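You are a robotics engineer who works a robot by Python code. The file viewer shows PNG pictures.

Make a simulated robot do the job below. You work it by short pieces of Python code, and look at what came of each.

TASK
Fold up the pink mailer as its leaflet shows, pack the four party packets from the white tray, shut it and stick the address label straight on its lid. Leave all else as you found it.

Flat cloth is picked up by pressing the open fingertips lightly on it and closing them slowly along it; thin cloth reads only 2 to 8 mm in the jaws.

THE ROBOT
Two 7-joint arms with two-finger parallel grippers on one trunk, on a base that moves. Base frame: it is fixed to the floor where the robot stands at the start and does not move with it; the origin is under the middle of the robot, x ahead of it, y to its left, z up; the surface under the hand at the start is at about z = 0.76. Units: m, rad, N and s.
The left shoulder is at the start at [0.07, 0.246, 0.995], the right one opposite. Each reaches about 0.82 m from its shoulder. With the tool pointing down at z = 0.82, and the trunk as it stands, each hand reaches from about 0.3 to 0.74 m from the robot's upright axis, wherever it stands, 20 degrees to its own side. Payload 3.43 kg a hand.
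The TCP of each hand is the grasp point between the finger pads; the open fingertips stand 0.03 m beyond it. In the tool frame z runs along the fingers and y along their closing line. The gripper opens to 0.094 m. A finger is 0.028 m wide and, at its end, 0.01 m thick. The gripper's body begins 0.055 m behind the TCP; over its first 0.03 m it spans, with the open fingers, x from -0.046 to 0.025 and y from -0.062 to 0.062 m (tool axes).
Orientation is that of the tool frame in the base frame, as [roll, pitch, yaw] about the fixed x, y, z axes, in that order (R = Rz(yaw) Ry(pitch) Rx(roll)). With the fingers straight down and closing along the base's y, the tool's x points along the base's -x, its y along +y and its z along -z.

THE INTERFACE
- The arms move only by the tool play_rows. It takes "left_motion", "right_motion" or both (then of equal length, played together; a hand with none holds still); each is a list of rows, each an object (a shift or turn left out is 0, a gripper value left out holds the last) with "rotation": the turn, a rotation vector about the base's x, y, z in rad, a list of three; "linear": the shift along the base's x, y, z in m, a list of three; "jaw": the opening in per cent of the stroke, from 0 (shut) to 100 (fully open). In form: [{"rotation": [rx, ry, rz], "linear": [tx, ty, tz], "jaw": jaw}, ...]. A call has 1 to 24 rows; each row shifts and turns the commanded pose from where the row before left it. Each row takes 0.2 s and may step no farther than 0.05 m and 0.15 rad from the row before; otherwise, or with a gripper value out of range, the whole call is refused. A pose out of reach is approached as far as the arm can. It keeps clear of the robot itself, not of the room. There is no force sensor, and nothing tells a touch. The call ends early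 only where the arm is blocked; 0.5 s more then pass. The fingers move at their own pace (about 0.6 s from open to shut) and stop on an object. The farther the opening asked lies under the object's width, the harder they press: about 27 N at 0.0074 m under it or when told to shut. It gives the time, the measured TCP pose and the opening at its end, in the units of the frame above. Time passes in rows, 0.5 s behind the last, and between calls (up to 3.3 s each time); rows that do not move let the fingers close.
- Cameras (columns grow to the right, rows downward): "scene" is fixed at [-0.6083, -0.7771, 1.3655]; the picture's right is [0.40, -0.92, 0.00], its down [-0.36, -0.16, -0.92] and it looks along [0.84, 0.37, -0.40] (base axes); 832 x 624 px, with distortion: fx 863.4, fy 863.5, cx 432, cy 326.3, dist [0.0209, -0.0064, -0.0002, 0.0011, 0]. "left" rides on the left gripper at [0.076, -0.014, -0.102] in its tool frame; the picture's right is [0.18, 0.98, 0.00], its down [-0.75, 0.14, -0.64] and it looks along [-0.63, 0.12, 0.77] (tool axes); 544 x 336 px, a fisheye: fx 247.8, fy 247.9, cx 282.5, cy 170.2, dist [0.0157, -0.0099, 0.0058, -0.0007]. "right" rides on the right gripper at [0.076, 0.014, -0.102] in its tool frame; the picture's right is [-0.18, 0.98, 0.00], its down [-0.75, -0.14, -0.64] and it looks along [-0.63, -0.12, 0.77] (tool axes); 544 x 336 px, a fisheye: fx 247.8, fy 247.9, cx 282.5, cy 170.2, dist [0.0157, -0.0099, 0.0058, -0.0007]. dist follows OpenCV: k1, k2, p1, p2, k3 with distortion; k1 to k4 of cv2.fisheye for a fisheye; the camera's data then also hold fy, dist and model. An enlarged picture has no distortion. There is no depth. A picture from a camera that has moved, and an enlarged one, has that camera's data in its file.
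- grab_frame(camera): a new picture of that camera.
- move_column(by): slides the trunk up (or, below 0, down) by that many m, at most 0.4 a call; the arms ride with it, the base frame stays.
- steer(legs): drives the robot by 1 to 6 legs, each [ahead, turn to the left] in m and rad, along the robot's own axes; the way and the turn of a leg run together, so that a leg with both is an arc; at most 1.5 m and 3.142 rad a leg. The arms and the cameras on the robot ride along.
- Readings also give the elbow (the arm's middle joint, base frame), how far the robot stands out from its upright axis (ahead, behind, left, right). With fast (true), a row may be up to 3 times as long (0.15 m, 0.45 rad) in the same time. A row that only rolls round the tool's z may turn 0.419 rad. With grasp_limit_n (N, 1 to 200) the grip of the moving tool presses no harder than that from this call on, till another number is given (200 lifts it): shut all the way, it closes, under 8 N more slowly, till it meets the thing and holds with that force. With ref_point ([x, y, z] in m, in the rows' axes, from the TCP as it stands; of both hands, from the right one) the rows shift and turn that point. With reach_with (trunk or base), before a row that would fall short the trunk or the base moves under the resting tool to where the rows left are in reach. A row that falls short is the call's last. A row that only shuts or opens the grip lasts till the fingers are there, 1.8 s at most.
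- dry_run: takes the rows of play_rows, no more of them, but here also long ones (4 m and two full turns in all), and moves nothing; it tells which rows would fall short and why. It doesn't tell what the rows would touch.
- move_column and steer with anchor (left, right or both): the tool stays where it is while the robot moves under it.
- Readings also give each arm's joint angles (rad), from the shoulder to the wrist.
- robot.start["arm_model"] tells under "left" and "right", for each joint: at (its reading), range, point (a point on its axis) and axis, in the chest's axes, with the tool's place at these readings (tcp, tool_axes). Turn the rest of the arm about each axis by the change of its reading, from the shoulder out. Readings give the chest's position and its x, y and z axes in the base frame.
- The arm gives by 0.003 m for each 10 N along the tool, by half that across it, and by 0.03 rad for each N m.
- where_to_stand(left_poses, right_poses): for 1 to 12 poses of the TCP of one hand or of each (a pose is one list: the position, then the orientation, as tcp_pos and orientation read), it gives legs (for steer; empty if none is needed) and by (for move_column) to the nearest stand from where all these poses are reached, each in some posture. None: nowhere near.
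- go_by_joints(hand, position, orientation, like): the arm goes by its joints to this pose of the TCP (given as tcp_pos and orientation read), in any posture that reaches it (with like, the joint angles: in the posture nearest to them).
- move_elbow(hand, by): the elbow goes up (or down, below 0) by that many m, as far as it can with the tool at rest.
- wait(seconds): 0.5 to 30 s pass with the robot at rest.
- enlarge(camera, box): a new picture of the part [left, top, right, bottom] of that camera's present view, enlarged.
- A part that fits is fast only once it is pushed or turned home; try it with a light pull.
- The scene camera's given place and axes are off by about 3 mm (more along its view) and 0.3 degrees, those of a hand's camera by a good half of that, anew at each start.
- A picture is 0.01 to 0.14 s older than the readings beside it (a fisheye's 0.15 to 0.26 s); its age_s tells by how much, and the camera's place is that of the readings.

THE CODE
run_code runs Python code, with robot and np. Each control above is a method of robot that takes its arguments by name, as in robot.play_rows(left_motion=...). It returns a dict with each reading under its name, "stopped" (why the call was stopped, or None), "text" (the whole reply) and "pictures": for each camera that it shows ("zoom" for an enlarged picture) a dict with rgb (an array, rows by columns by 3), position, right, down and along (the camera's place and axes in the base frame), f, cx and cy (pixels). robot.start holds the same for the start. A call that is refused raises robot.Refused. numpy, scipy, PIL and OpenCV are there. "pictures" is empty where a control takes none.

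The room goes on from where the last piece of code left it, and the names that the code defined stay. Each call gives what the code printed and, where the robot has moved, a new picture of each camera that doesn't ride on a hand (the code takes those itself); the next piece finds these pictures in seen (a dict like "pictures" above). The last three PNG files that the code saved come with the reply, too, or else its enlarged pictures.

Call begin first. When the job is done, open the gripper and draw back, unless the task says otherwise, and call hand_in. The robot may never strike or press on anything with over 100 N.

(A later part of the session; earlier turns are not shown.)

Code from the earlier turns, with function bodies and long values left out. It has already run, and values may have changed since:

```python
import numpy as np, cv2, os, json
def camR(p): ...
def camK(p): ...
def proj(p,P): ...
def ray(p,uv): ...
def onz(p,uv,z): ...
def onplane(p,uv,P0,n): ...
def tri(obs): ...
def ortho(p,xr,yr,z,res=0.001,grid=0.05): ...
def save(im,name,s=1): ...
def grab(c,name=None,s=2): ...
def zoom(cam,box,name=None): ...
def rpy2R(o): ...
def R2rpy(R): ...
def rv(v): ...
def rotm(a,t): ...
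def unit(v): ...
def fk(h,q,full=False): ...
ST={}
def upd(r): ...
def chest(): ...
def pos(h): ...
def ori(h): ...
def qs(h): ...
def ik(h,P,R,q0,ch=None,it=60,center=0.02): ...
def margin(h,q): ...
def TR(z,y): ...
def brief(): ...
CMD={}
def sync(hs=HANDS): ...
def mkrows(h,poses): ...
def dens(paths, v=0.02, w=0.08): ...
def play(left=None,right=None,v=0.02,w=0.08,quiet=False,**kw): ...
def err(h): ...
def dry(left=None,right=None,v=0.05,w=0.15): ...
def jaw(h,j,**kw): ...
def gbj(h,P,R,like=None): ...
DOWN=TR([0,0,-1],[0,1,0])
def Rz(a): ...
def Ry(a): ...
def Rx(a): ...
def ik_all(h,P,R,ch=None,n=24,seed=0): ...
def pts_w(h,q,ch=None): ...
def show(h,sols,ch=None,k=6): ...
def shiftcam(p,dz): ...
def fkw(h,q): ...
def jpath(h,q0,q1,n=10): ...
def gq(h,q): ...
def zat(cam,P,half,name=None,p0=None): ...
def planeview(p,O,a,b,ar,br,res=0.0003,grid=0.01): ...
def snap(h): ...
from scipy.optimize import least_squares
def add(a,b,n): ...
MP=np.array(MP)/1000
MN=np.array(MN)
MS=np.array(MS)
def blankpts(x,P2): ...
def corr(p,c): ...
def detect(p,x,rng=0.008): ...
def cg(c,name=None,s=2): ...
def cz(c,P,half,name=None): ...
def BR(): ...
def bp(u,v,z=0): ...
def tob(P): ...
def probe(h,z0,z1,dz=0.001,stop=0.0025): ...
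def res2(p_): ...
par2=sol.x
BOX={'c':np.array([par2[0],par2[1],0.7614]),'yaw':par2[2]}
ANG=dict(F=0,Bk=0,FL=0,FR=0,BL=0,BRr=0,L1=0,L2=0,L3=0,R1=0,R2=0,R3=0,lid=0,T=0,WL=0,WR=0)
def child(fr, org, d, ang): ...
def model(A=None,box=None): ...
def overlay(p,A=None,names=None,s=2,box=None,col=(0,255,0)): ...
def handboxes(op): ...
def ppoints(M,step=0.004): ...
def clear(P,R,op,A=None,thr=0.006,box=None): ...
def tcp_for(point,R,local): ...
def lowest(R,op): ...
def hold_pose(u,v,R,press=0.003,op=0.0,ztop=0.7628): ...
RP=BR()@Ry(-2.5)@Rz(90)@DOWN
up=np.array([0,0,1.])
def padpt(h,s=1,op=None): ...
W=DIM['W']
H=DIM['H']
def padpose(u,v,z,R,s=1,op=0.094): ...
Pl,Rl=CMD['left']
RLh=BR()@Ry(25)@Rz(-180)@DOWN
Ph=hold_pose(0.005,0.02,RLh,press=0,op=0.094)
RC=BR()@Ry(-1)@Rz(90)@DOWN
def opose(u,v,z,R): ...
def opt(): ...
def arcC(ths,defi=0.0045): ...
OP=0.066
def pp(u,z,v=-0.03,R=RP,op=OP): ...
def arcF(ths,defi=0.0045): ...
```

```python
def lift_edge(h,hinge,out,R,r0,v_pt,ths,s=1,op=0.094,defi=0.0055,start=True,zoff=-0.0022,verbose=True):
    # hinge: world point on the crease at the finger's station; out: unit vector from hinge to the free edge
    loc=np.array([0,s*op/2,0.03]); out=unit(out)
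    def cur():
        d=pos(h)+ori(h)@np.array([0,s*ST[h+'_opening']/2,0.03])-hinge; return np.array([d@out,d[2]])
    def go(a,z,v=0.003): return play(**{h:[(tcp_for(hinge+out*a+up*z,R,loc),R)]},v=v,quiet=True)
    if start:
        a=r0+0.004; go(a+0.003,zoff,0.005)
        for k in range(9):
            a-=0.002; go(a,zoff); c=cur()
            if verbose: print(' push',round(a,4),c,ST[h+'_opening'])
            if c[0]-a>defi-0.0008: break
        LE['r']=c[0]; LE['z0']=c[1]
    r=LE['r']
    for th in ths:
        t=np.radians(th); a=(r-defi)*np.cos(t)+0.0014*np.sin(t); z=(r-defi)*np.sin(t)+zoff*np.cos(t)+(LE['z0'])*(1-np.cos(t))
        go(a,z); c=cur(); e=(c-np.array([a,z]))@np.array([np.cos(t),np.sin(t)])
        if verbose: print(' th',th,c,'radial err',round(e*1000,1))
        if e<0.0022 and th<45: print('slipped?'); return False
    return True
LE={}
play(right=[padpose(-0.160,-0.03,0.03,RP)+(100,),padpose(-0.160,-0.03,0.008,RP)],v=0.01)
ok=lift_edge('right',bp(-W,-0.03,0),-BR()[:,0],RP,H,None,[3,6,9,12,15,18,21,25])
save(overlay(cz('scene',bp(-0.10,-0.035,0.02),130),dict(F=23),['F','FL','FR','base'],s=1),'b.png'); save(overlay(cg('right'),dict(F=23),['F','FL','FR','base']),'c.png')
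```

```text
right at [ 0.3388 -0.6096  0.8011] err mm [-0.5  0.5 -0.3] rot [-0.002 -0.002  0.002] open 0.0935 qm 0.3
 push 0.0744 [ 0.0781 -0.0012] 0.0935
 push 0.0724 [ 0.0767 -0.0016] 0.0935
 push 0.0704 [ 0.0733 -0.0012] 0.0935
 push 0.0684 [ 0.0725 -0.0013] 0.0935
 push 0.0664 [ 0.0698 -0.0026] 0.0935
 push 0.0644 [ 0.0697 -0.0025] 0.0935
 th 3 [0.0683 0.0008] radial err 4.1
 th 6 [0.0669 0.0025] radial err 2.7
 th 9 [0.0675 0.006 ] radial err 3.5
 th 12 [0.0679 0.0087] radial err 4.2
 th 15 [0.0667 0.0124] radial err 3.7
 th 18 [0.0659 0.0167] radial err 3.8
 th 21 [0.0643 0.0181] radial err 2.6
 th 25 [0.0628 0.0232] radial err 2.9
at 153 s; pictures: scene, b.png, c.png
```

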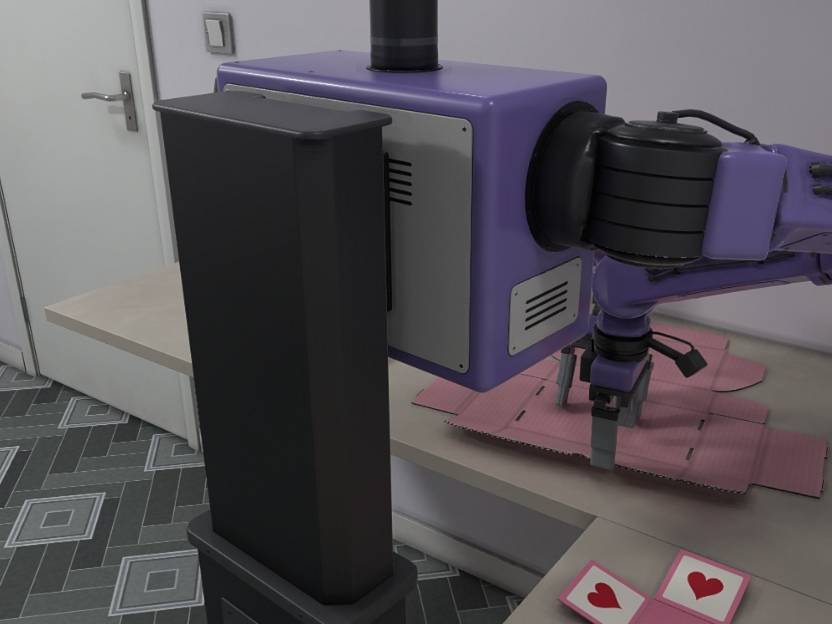

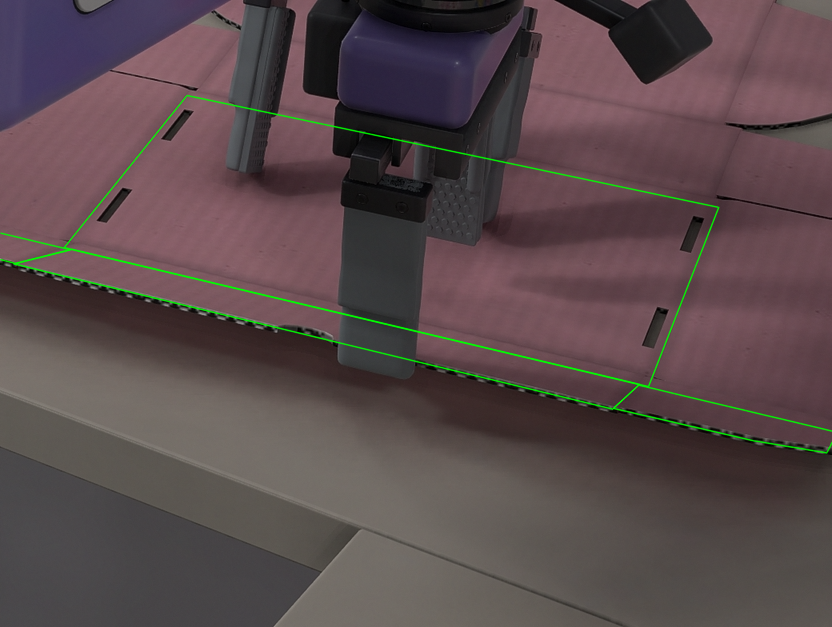

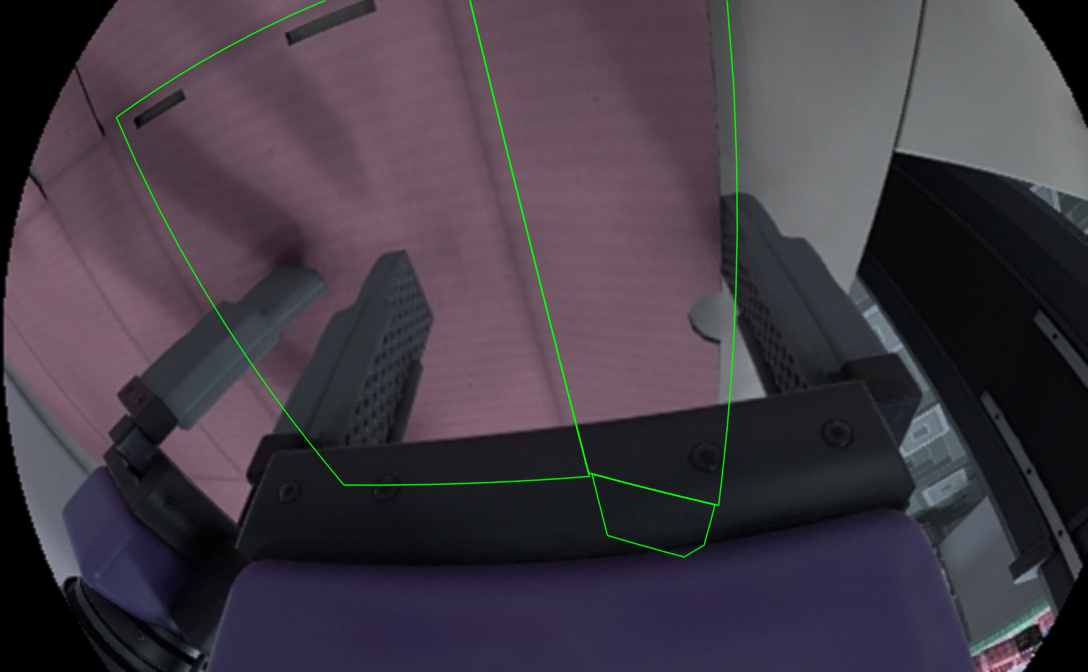

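```python
for th,df in [(29,0.006),(33,0.0063),(37,0.0066),(41,0.007),(46,0.0073),(51,0.0076),(56,0.008)]:
    if not lift_edge('right',bp(-W,-0.03,0),-BR()[:,0],RP,H,None,[th],defi=df,start=False): break
print(tob(pos('left')))
save(overlay(cz('scene',bp(-0.10,-0.035,0.02),130),dict(F=55),['F','FL','FR','base'],s=1),'b.png'); save(overlay(cg('right'),dict(F=55),['F','FL','FR','base']),'c.png')
```

```text
th 29 [0.0612 0.0284] radial err 4.1
 th 33 [0.0597 0.0306] radial err 3.8
 th 37 [0.0574 0.0341] radial err 3.9
 th 41 [0.0544 0.039 ] radial err 4.8
 th 46 [0.0497 0.0431] radial err 4.1
 th 51 [0.048  0.0484] radial err 6.8
 th 56 [0.0413 0.0504] radial err 4.4
[0.021  0.0196 0.034 ]
at 159 s; pictures: scene, b.png, c.png
```

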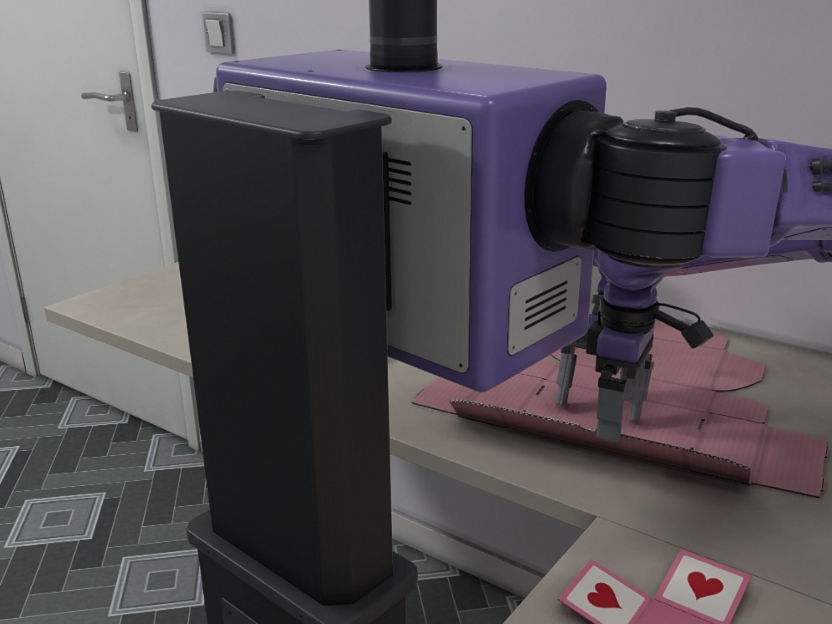

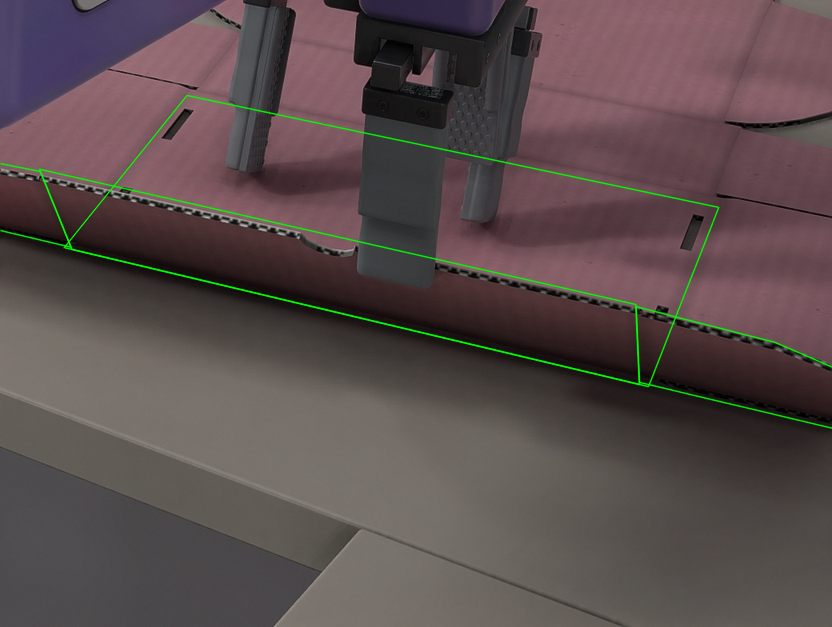

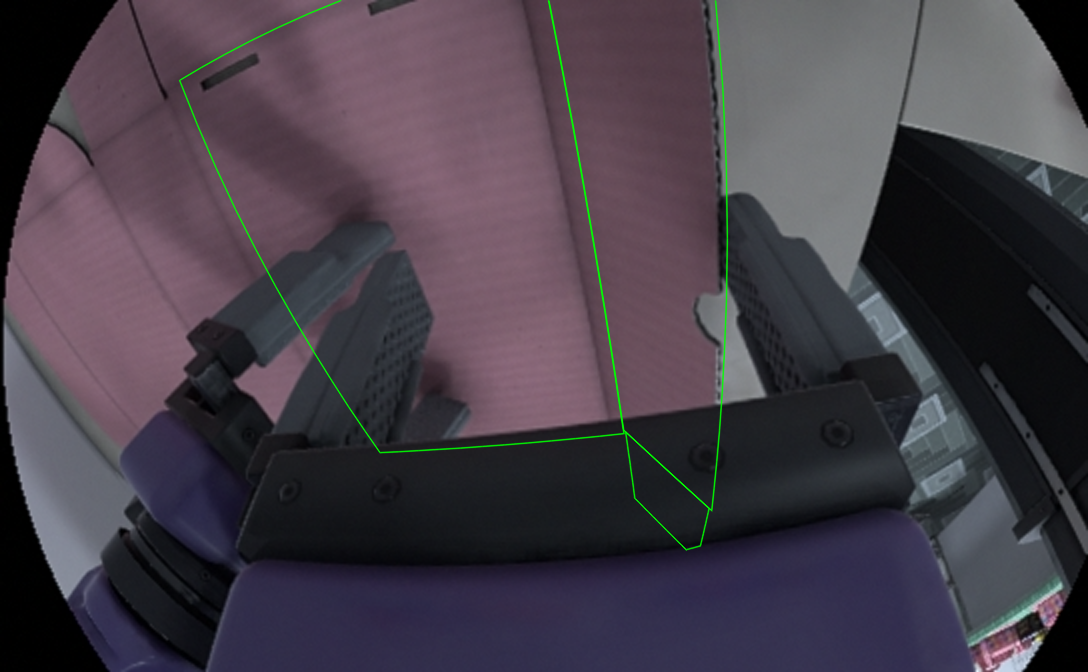

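```python
Pc,Rc=CMD['right']; z0=tob(Pc+Rc@np.array([0,0.047,0.03]))[2]; print(z0,tob(Pc))
for op,z in [(0.082,0.055),(0.070,0.058),(0.056,0.060),(0.04,0.059),(0.024,0.056)]:
    play(right=[(Pc+up*(z-z0),Rc,op/0.094*100)],quiet=True); print(op,ST['right_opening'],tob(padpt('right')))
save(overlay(cz('scene',bp(-0.07,-0.0,0.03),190),dict(F=82),['F','FL','FR','base'],s=1),'b.png'); save(overlay(cg('right'),dict(F=82),['F','FL','FR','base']),'c.png')
```

```text
0.04884254884503991 [-0.0691 -0.03    0.0809]
0.082 0.0828 [-0.111  -0.0299  0.0553]
0.07 0.0701 [-0.1037 -0.0317  0.057 ]
0.056 0.057 [-0.0967 -0.0306  0.0585]
0.04 0.0406 [-0.0891 -0.0299  0.0601]
0.024 0.0248 [-0.0804 -0.0285  0.0569]
at 163 s; pictures: scene, b.png, c.png
```

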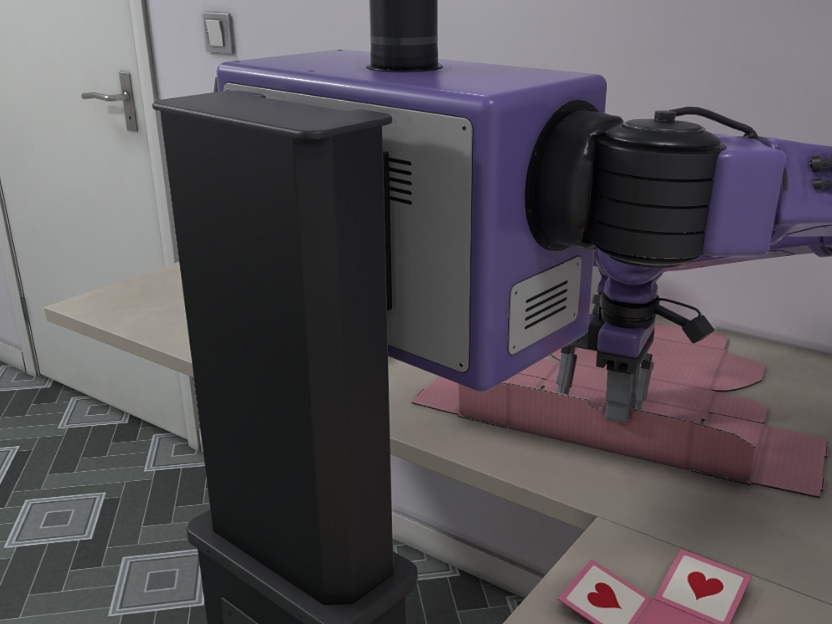

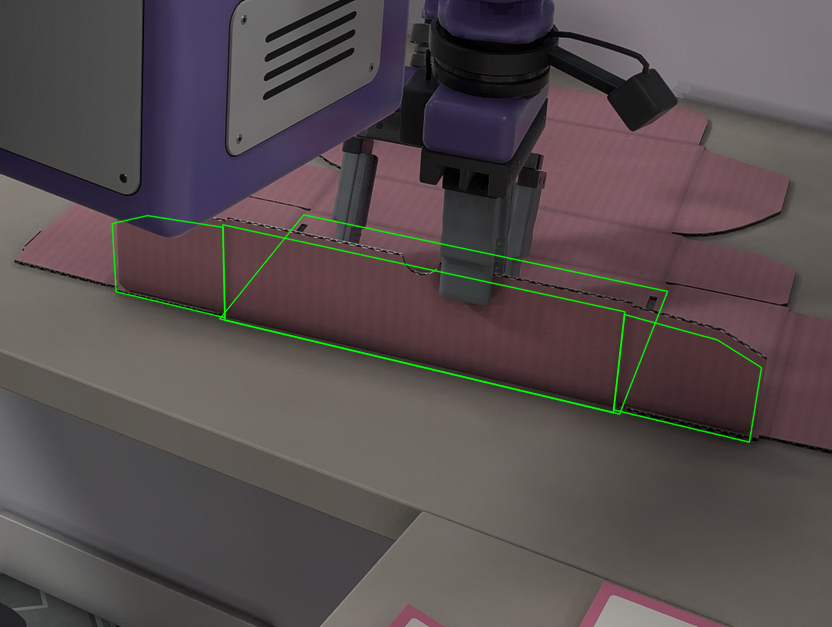

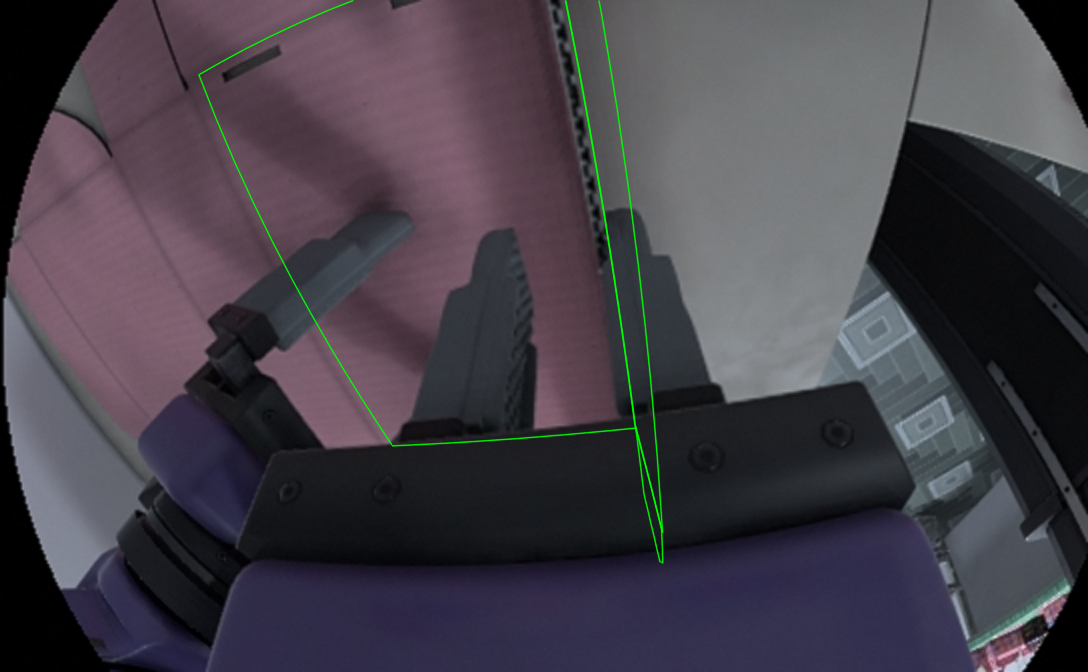

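```python
src6=r'''
def fitflat(ps,use=None,rng=0.012):
    x=np.array([BOX['c'][0],BOX['c'][1],BOX['yaw'],0.7628,par2[4]])
    for it in range(2):
        obs=[]
        for p in ps:
            o=[(k,u) for k,u in detect(p,x,rng if it==0 else 0.005) if use is None or MS[k] in use]
            if o: obs.append((np.array([k for k,_ in o]),onz(p,np.array([u for _,u in o]),0.7628)))
        k=np.concatenate([o[0] for o in obs]); X=np.vstack([o[1] for o in obs])
        def f(y):
            L=((X-np.array([y[0],y[1],0]))@Rz(y[2]))[:,:2]/x[4]
            return (((L-MP[k])*MN[k]).sum(1)-par2[23:][MS[k]])/0.0007
        s=least_squares(f,x[:3],loss='cauchy',x_scale=[0.001,0.001,0.1]); x[:3]=s.x
    print('fit',x[:3],'n',len(k),'med',np.median(np.abs(s.fun))*0.7,'shift',tob([x[0],x[1],0.7614])[:2]*1000)
    BOX['c']=np.array([x[0],x[1],0.7614]); BOX['yaw']=x[2]
def angle_from(p,uv,name,panel=None,edge=(1,2),rng=(-30,200),A=None):
    # hinge angle `name` at which the given edge of `panel` passes through pixel uv
    panel=panel or name; d=ray(p,uv)[0]; o=np.array(p['position']); out=[]; prev=None
    for a in np.arange(rng[0],rng[1],0.5):
        AA=dict(A or {}); AA[name]=a; poly=model(AA)[panel][1]; e0,e1=poly[edge[0]],poly[edge[1]]
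        n=unit(np.cross(e0-o,e1-o)); s=n@d
        if prev is not None and prev*s<=0: out.append(float(a))
        prev=s
    return out
def multi(p,name,vals,names,s=1,A=None):
    q=dict(p); im=cv2.resize(p['rgb'],None,fx=s,fy=s,interpolation=cv2.INTER_CUBIC) if s!=1 else p['rgb'].copy()
    cols=[(0,255,0),(255,255,0),(0,255,255),(255,128,0),(255,255,255),(80,120,255)]
    for v,c in zip(vals,cols*3):
        AA=dict(A or {}); AA[name]=v
        for n in names:
            poly=model(AA)[n][1]; pts=np.vstack([np.linspace(poly[i],poly[(i+1)%len(poly)],12) for i in range(len(poly))]); uv=(proj(p,pts)+0.5)*s-0.5
            cv2.polylines(im,[(uv*8).astype(np.int32)],True,c,1,cv2.LINE_AA,3)
    for i,(v,c) in enumerate(zip(vals,cols*3)): cv2.putText(im,str(v),(5,18+18*i),0,0.55,c,1)
    return im
'''
open('h6.py','w').write(src6); exec(src6)
play(right=[(None,None,60),(None,None,100)]); robot.wait(seconds=1)
zs=cz('scene',bp(0.05,-0.05,0.0),200); pr=cg('right'); pl=cg('left')
fitflat([zs,pr,pl],use=[2,3,4,5,6,7,8])
save(multi(cz('scene',bp(-0.09,-0.15,0.03),80),'F',[50,60,70,80],['FR']),'a.png'); save(multi(pr,'F',[50,60,70,80],['F'],s=2),'b.png'); save(overlay(zs,dict(F=60),s=1),'c.png')
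```

```text
right at [ 0.3848 -0.6117  0.8472] err mm [ 0.3  0.3 -2.2] rot [-0.    -0.002 -0.   ] open 0.0942 qm 0.35
fit [ 0.4614 -0.5858 -1.8854] n 65 med 0.25903002733192587 shift [ 6.6491 -0.6227]
at 165 s; pictures: scene, a.png, b.png, c.png
```

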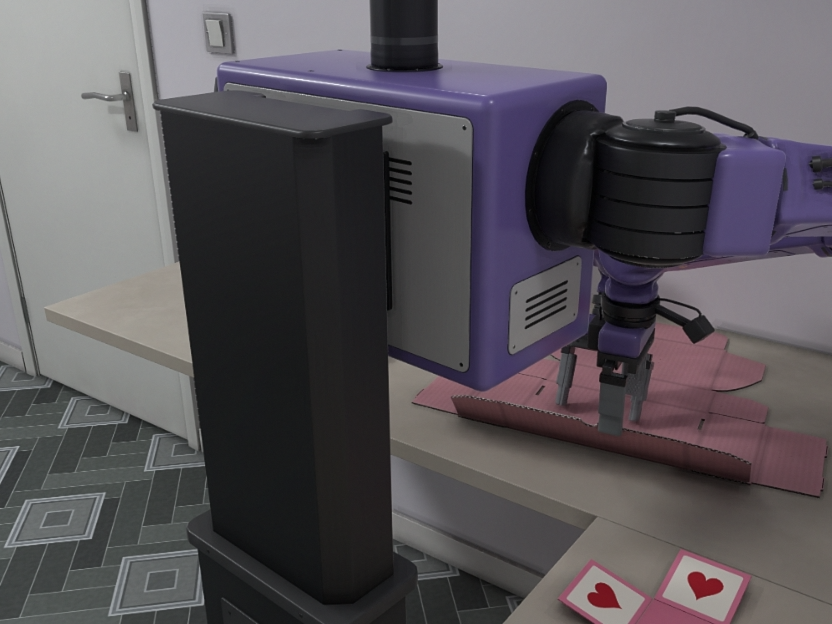

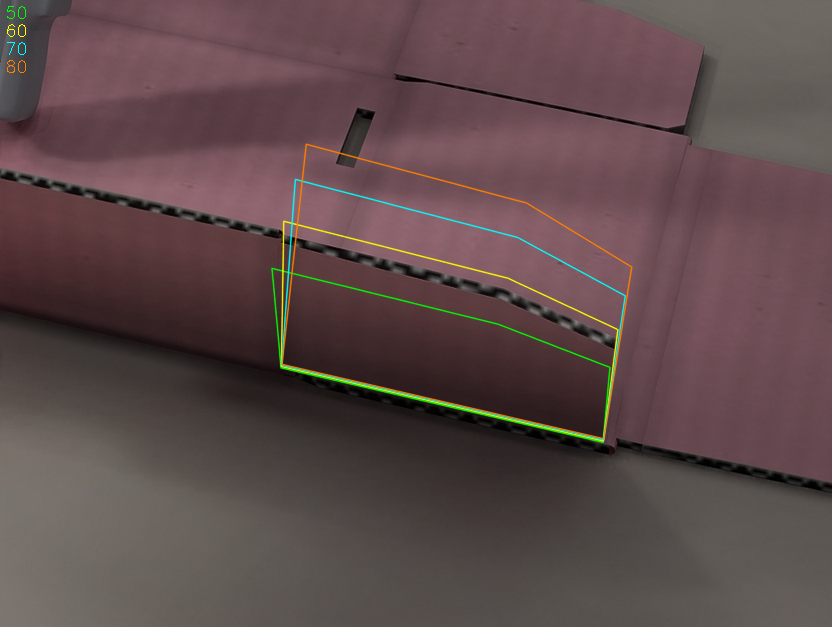

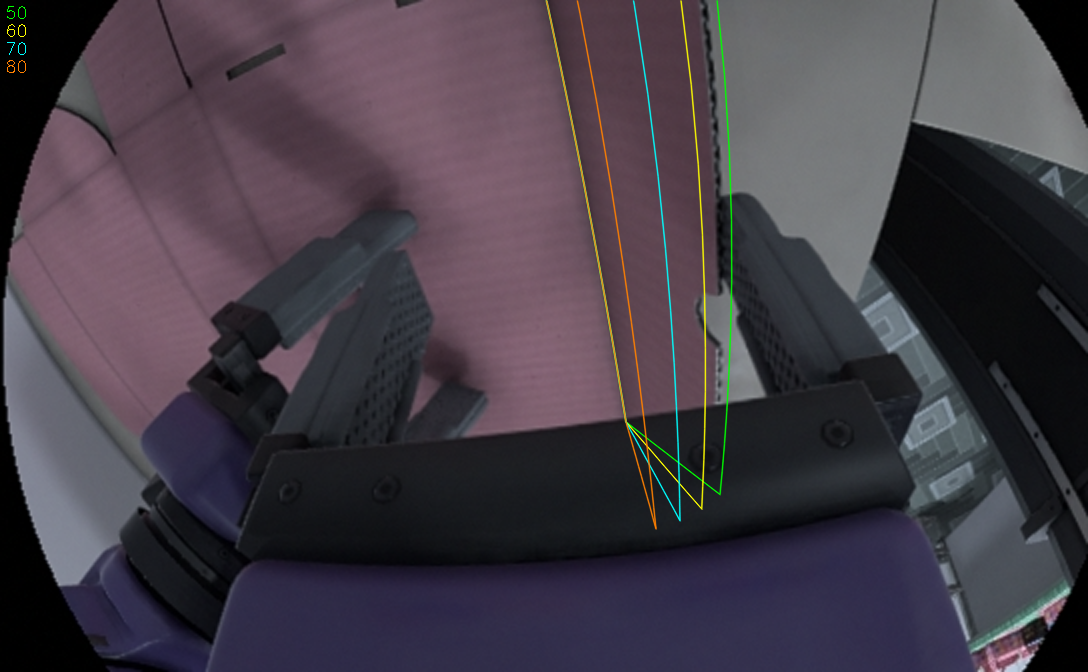

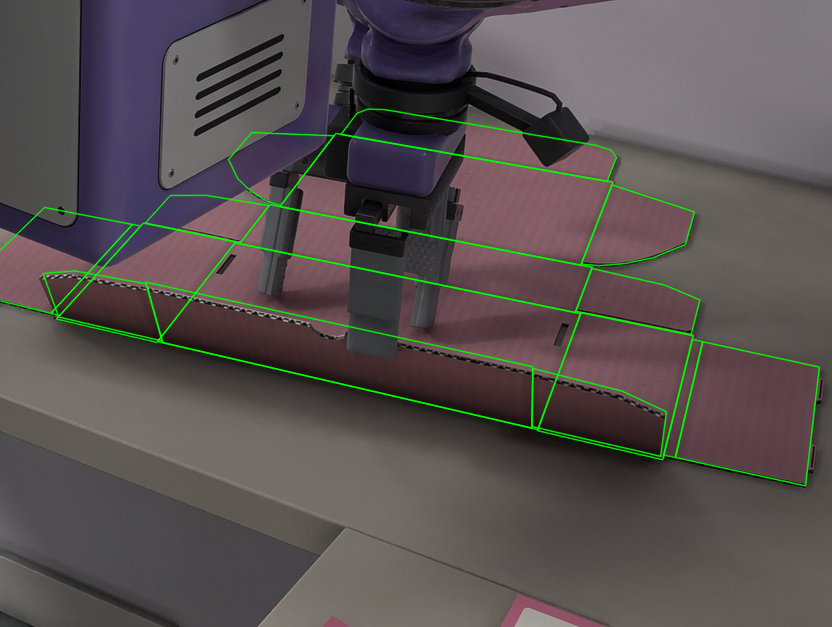

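```python
play(right=[padpose(-0.14,-0.03,0.035,RP),padpose(-0.158,-0.03,0.02,RP)],v=0.006); robot.wait(seconds=1)
pr=cg('right')
save(multi(cz('scene',bp(-0.09,-0.15,0.03),80),'F',[30,40,50,60],['FR']),'a.png'); save(multi(pr,'F',[30,40,50,60],['F'],s=2),'b.png')
```

```text
right at [ 0.3482 -0.6132  0.8138] err mm [ 0.1 -0.7  0.4] rot [-0.    -0.002 -0.001] open 0.0942 qm 0.3
at 168 s; pictures: scene, a.png, b.png
```

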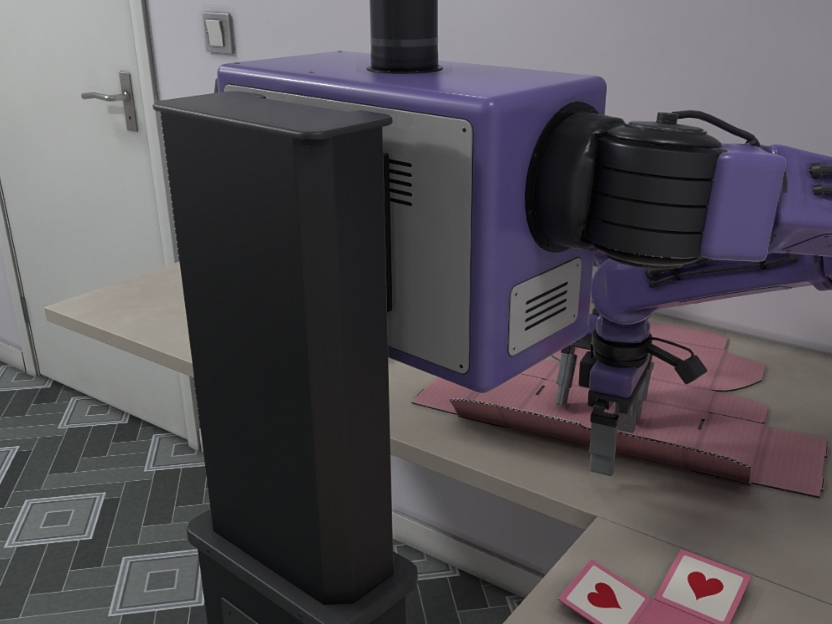

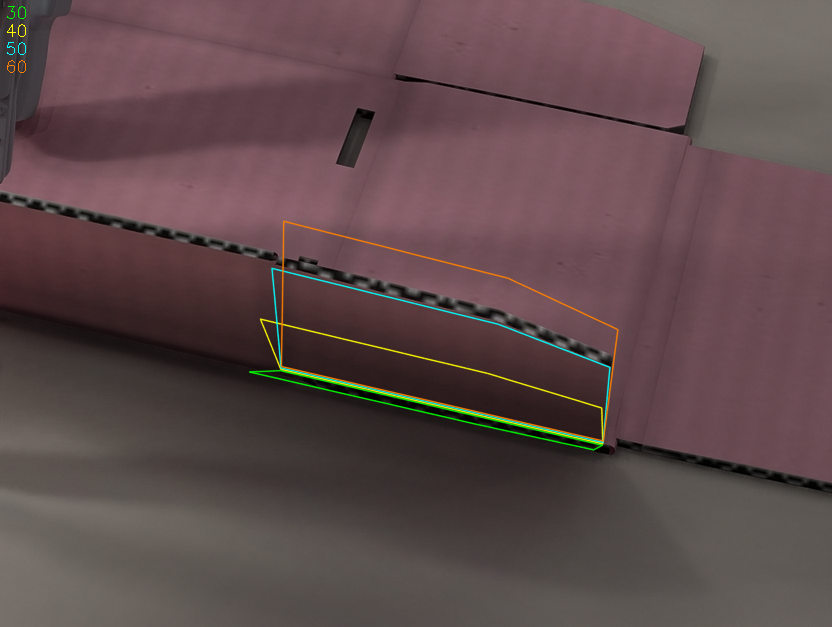

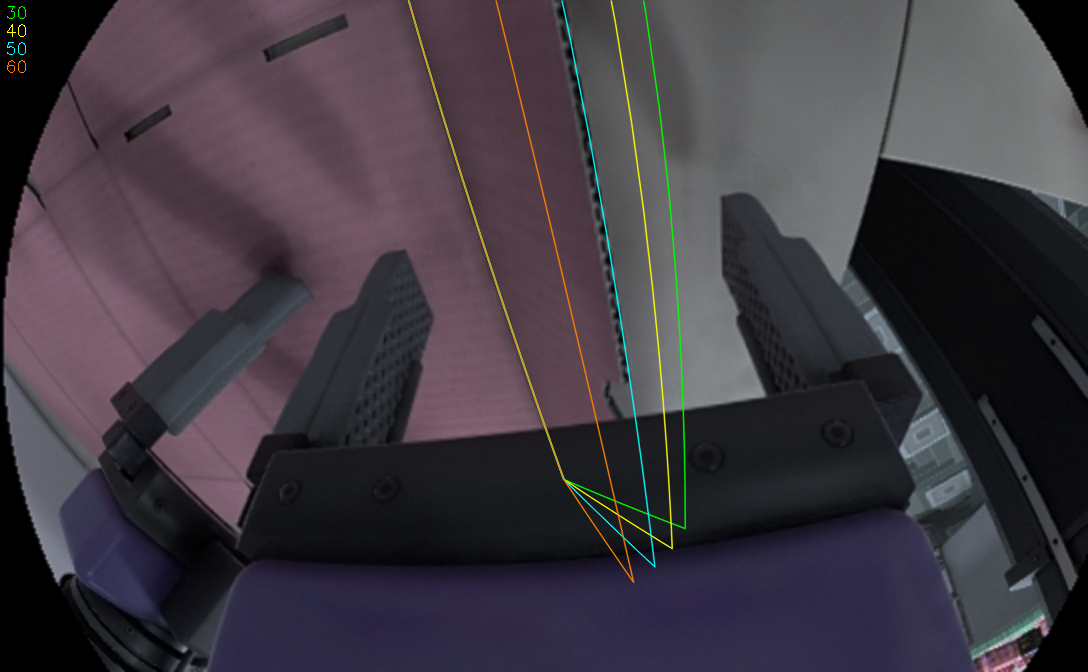

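```python
src7=r'''
def handpts(op,parts=('tip','fin'),step=0.002,rr=0.0012):
    out=[]
    for nm,x,y,z in handboxes(op):
        if nm not in parts: continue
        g=[np.linspace(a,b,max(2,int((b-a)/step)+1)) for a,b in (x,y,z)]
        G=np.stack(np.meshgrid(*g,indexing='ij'),-1).reshape(-1,3)
        on=sum(((G[:,i]==g[i][0])|(G[:,i]==g[i][-1])).astype(int) for i in range(3))
        G=G[on>=1]
        if nm=='tip':
            c=np.array([np.mean(x),np.mean(y),0]); e=G[:,2]>0.0299; G[e,:2]-=np.sign(G[e,:2]-c[:2])*rr
        out.append(G)
    return np.vstack(out)
def touch(panel,A,R,a,b,op=0.0,side=-1,gap=0.0,ref=(0,0,0.03),parts=('tip','fin'),sel=0):
    # pose with the hand just touching `panel` from its outer (side=-1) or inner (+1) face; ref point over panel coords (a,b)
    fr,poly=model(A)[panel]; O,Aa,Bv,N=fr; n=N*side
    P=O+Aa*a+Bv*b-R@np.array(ref); hp=handpts(op,parts)
    if sel: hp=hp[hp[:,1]*sel>0]
    X=hp@R.T+P-O; qa,qb=X@Aa,X@Bv; pa,pb=(poly-O)@Aa,(poly-O)@Bv
    m=(qa>=pa.min())&(qa<=pa.max())&(qb>=pb.min())&(qb<=pb.max())
    return (P+n*(0.0014+gap-(X[m]@n).min()),R)
'''
open('h7.py','w').write(src7); exec(src7)
def RF(tilt): return BR()@Ry(-tilt)@Rz(90)@DOWN
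def pushF(ths,gap=0): return [touch('F',dict(F=th),RF(np.interp(th,[60,100],[3,20])),np.interp(th,[50,90],[0.055,0.052]),-0.035,gap=gap) for th in ths]
pth=pushF([50],gap=0.012)+pushF(range(52,129,4))
for th,(P,R) in list(zip(range(48,129,4),pth))[::4]: print(th,tob(P),clear(P,R,0,dict(F=max(th,51))))
dry(right=[(bp(-0.12,-0.035,0.115),RF(3)),(bp(-0.15,-0.035,0.10),RF(3))]+pth)
```

```text
48 [-0.1505 -0.035   0.0431] []
64 [-0.1237 -0.035   0.0694] ['F:tip:-0.2']
80 [-0.1066 -0.035   0.0792] ['F:tip:0.0']
96 [-0.0938 -0.035   0.0813] ['F:tip:-0.6']
112 [-0.0781 -0.035   0.0797] ['F:tip:-0.7']
128 [-0.0626 -0.035   0.0733] ['F:tip:0.0']
every row is in reach
at 168 s; pictures: scene
```

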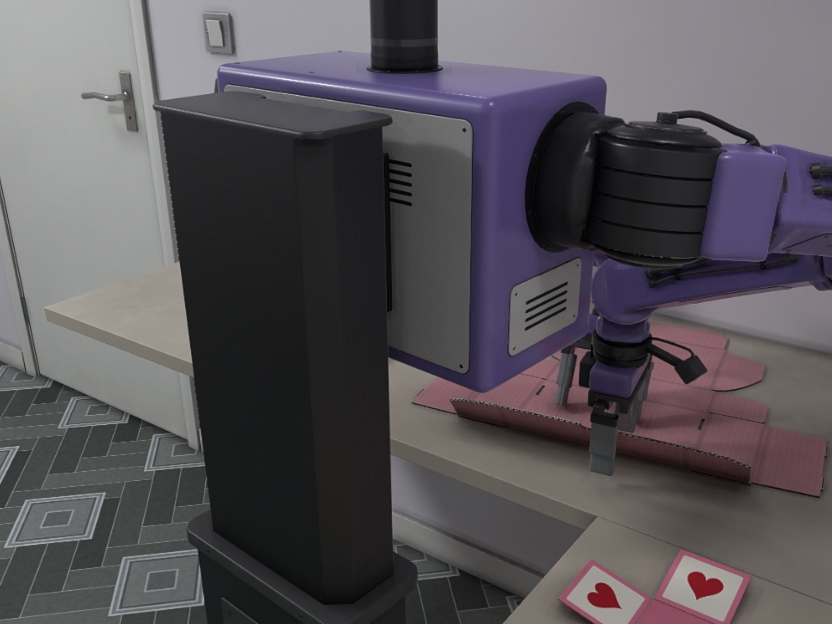

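```python
play(right=[(bp(-0.115,-0.035,0.112),RF(3))],v=0.015)
play(right=[(bp(-0.145,-0.035,0.105),RF(3),0),(None,None,0)],v=0.015)
play(right=[(bp(-0.15,-0.035,0.06),RF(3))]+pushF(range(54,129,4))+pushF([128]),v=0.008)
save(multi(cz('scene',bp(-0.06,-0.15,0.03),80),'F',[110,120,130,140],['FR']),'a.png')
play(right=pushF([115,100,85,72]),v=0.008); robot.wait(seconds=1)
pr=cg('right')
save(multi(cz('scene',bp(-0.08,-0.15,0.03),80),'F',[70,80,90,100],['FR']),'b.png'); save(multi(pr,'F',[70,80,90,100],['F','base'],s=2),'c.png')
```

```text
right at [ 0.346  -0.6155  0.8726] err mm [ 0.7  1.5 -0.8] rot [-0.001  0.003  0.001] open 0.0942 qm 0.17
right at [ 0.3162 -0.6134  0.8652] err mm [ 0.9  2.6 -1.2] rot [-0.001 -0.002 -0.   ] open 0.0 qm 0.09
right at [ 0.3948 -0.6186  0.8344] err mm [-2.9  0.1 -0.3] rot [ 0.004  0.005 -0.002] open 0.0 qm 0.25
right at [ 0.3448 -0.6159  0.8376] err mm [-0.6  1.1  0.7] rot [-0.001 -0.009 -0.004] open 0.0 qm 0.18
at 181 s; pictures: scene, a.png, b.png, c.png
```

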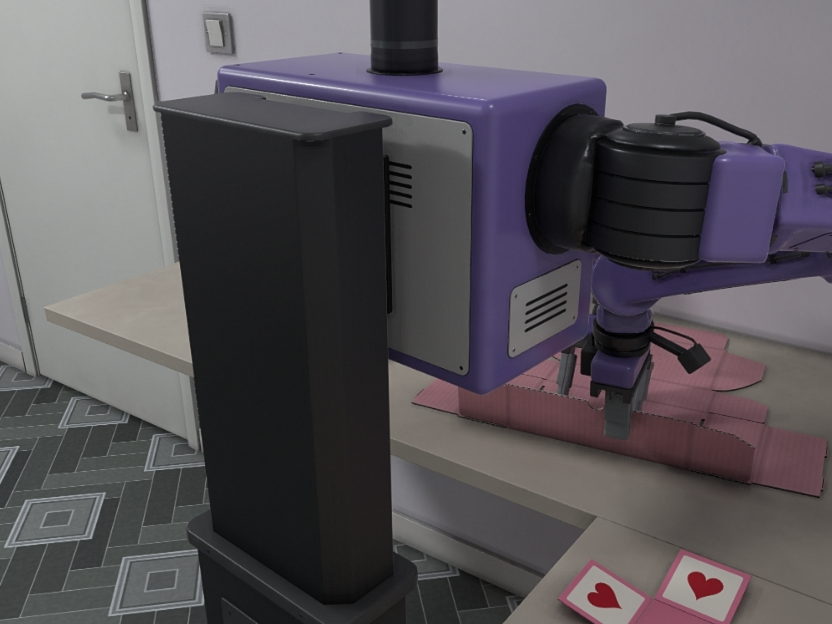

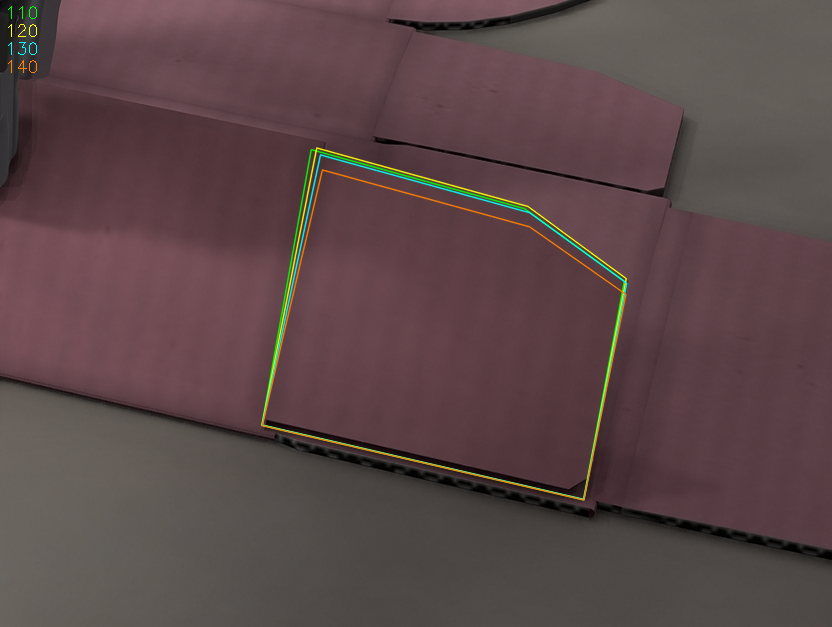

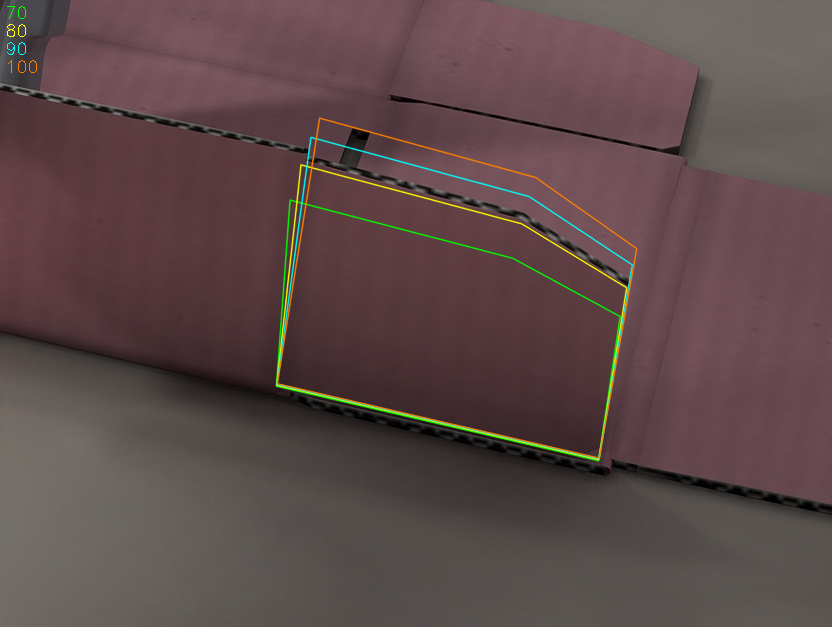

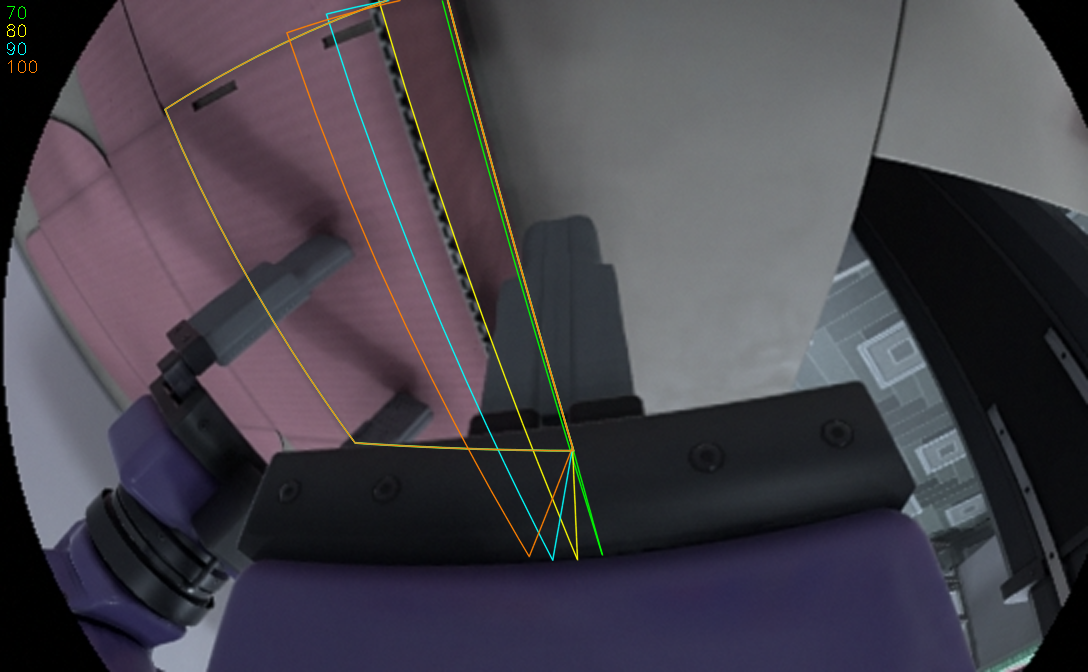

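```python
play(right=pushF([80,90,100,110,120,126,130,134,138,138]),v=0.008)
save(multi(cg('right'),'F',[120,130,140],['F'],s=2),'a.png')
play(right=pushF([128,115,100,85,75]),v=0.008); robot.wait(seconds=1)
pr=cg('right')
save(multi(cz('scene',bp(-0.08,-0.15,0.03),80),'F',[80,90,100],['FR']),'b.png'); save(multi(pr,'F',[85,90,95],['F','base'],s=2),'c.png')
```

```text
right at [ 0.403  -0.619   0.8278] err mm [-3.1 -0.  -0.4] rot [ 0.002  0.007 -0.004] open 0.0 qm 0.28
right at [ 0.3474 -0.6171  0.838 ] err mm [-1.2 -0.  -0.6] rot [-0.002 -0.004 -0.004] open 0.0 qm 0.18
at 187 s; pictures: scene, a.png, b.png, c.png
```

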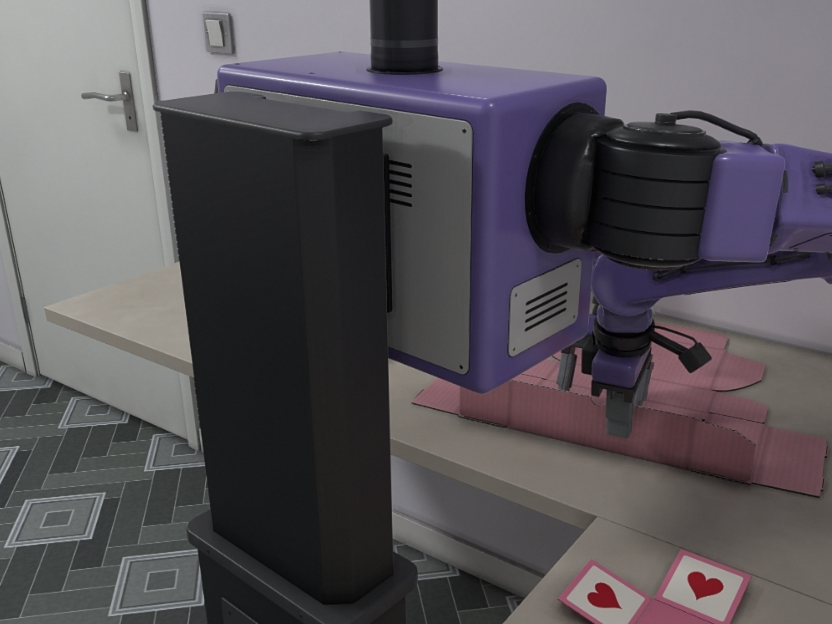

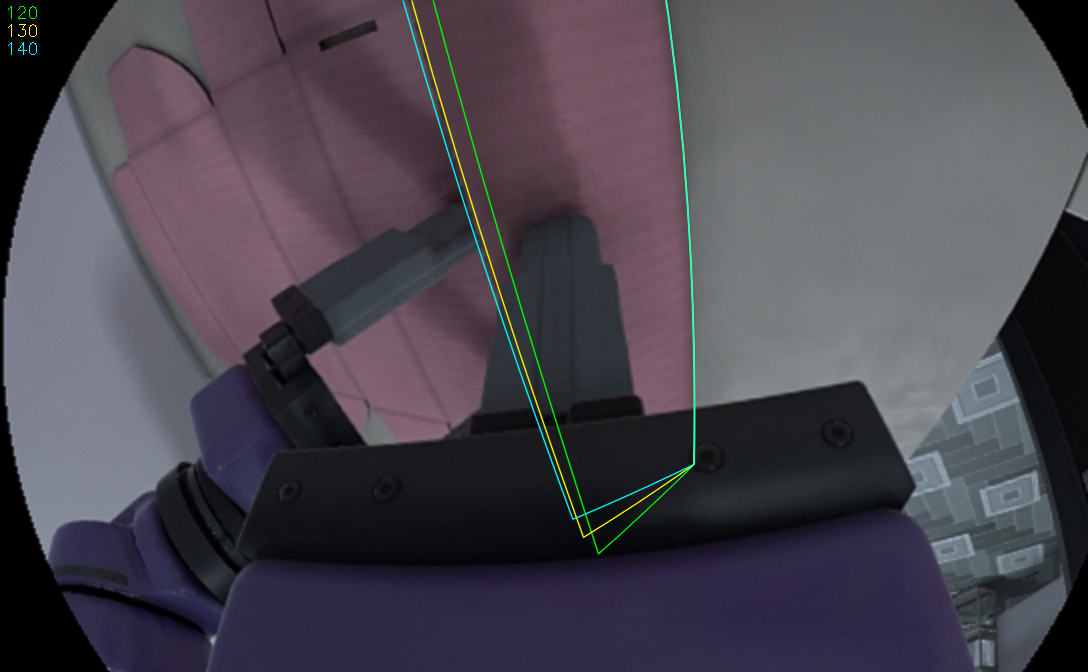

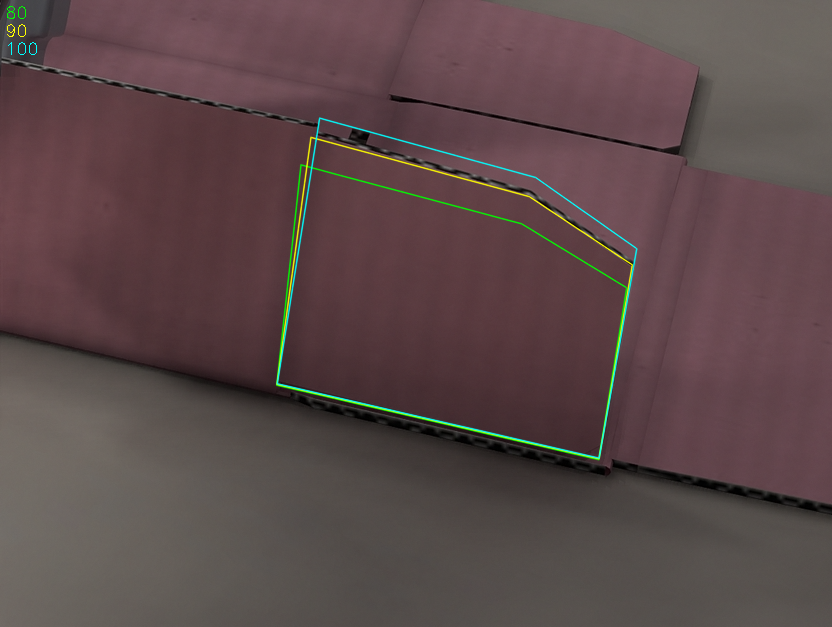

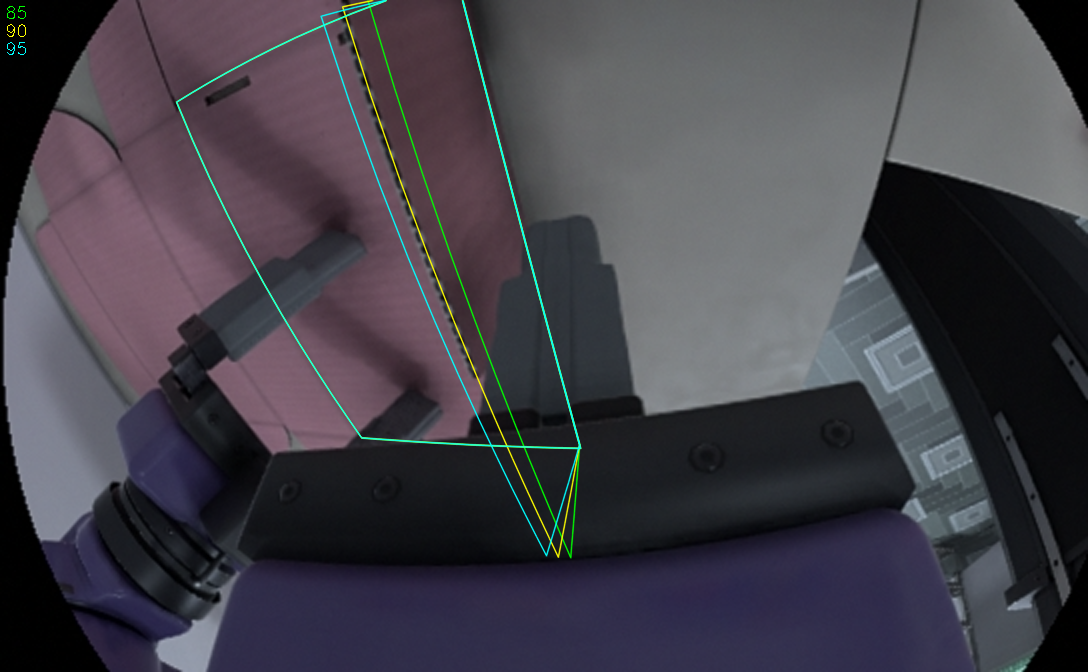

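```python
ANG['F']=90.5
Pl,Rl=CMD['left']
RV=RF(0)
play(left=[(Pl+up*0.03,Rl),(Pl+up*0.13+np.array([0.0,0.12,0]),Rl)],right=[(bp(-0.115,-0.035,0.125),RV),(bp(-W,-0.035,0.125),RV,40)],v=0.015)
play(right=[(bp(-W,-0.035,0.08),RV)],v=0.01)
jaw('right',0)
old=dict(BOX); new={'c':np.array([0.392,-0.565,0.7614]),'yaw':-11.7}
path=[]
for s in np.linspace(0,1,6)[1:]:
    BOX={'c':old['c']+(new['c']-old['c'])*s,'yaw':old['yaw']+(new['yaw']-old['yaw'])*s}
    path.append((bp(-W,-0.035,0.0805),RF(0)))
play(right=path,v=0.008,w=0.03)
jaw('right',40)
play(right=[(bp(-W+0.003,-0.035,0.125),RF(0)),(bp(0.03,-0.2,0.16),BR()@Rz(45)@DOWN,100)],v=0.02)
zs=cz('scene',bp(0.05,-0.0,0.0),260); pr=cg('right'); pl=cg('left')
fitflat([zs,pr,pl],use=[2,3,4,5,6,7,8])
save(overlay(zs,s=1),'a.png'); save(overlay(pr),'b.png'); save(overlay(pl),'c.png'); brief()
```

```text
left at [ 0.4733 -0.4451  0.9205] err mm [0.  0.5 1.1] rot [ 0.003  0.006 -0.001] open 0.0938 qm 0.67
right at [ 0.3806 -0.6182  0.8867] err mm [-0.6 -0.   0.3] rot [ 0.001 -0.002 -0.005] open 0.038 qm 0.3
right at [ 0.3813 -0.6189  0.8412] err mm [ 0.1 -0.7 -0.2] rot [ 0.001 -0.002 -0.005] open 0.038 qm 0.36
right open 0.0026 None
right at [ 0.3085 -0.5831  0.8411] err mm [ 1.1  0.1 -0.8] rot [ 0.    -0.003  0.004] open 0.0026 qm 0.17
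right open 0.0373 None
right at [ 0.38   -0.7675  0.9202] err mm [-0.8 -0.6 -1.2] rot [-0.005 -0.001 -0.001] open 0.0941 qm 0.29
fit [  0.3931  -0.565  -11.1402] n 167 med 0.38168891809247574 shift [1.1128 0.1821]
left [ 0.4734 -0.4447  0.9203] z [-0.43  0.02 -0.9 ] y [-0.04 -1.   -0.  ] open 0.0938 q [ 1.63  0.65  1.22  1.84 -0.68 -1.6  -1.34] elb [ 0.5  -0.14  1.2 ]
right [ 0.38   -0.7675  0.9202] z [ 0. -0. -1.] y [-0.55  0.84 -0.  ] open 0.0941 q [ 1.82  1.16  1.05  2.22 -1.23 -1.52  0.61] elb [ 0.12 -0.96  1.21]
t 200.8 base [0.0784, -0.4197, -0.307] chest [0.0774, -0.4201, 1.1907] stopped None
at 201 s; pictures: scene, a.png, b.png, c.png
```

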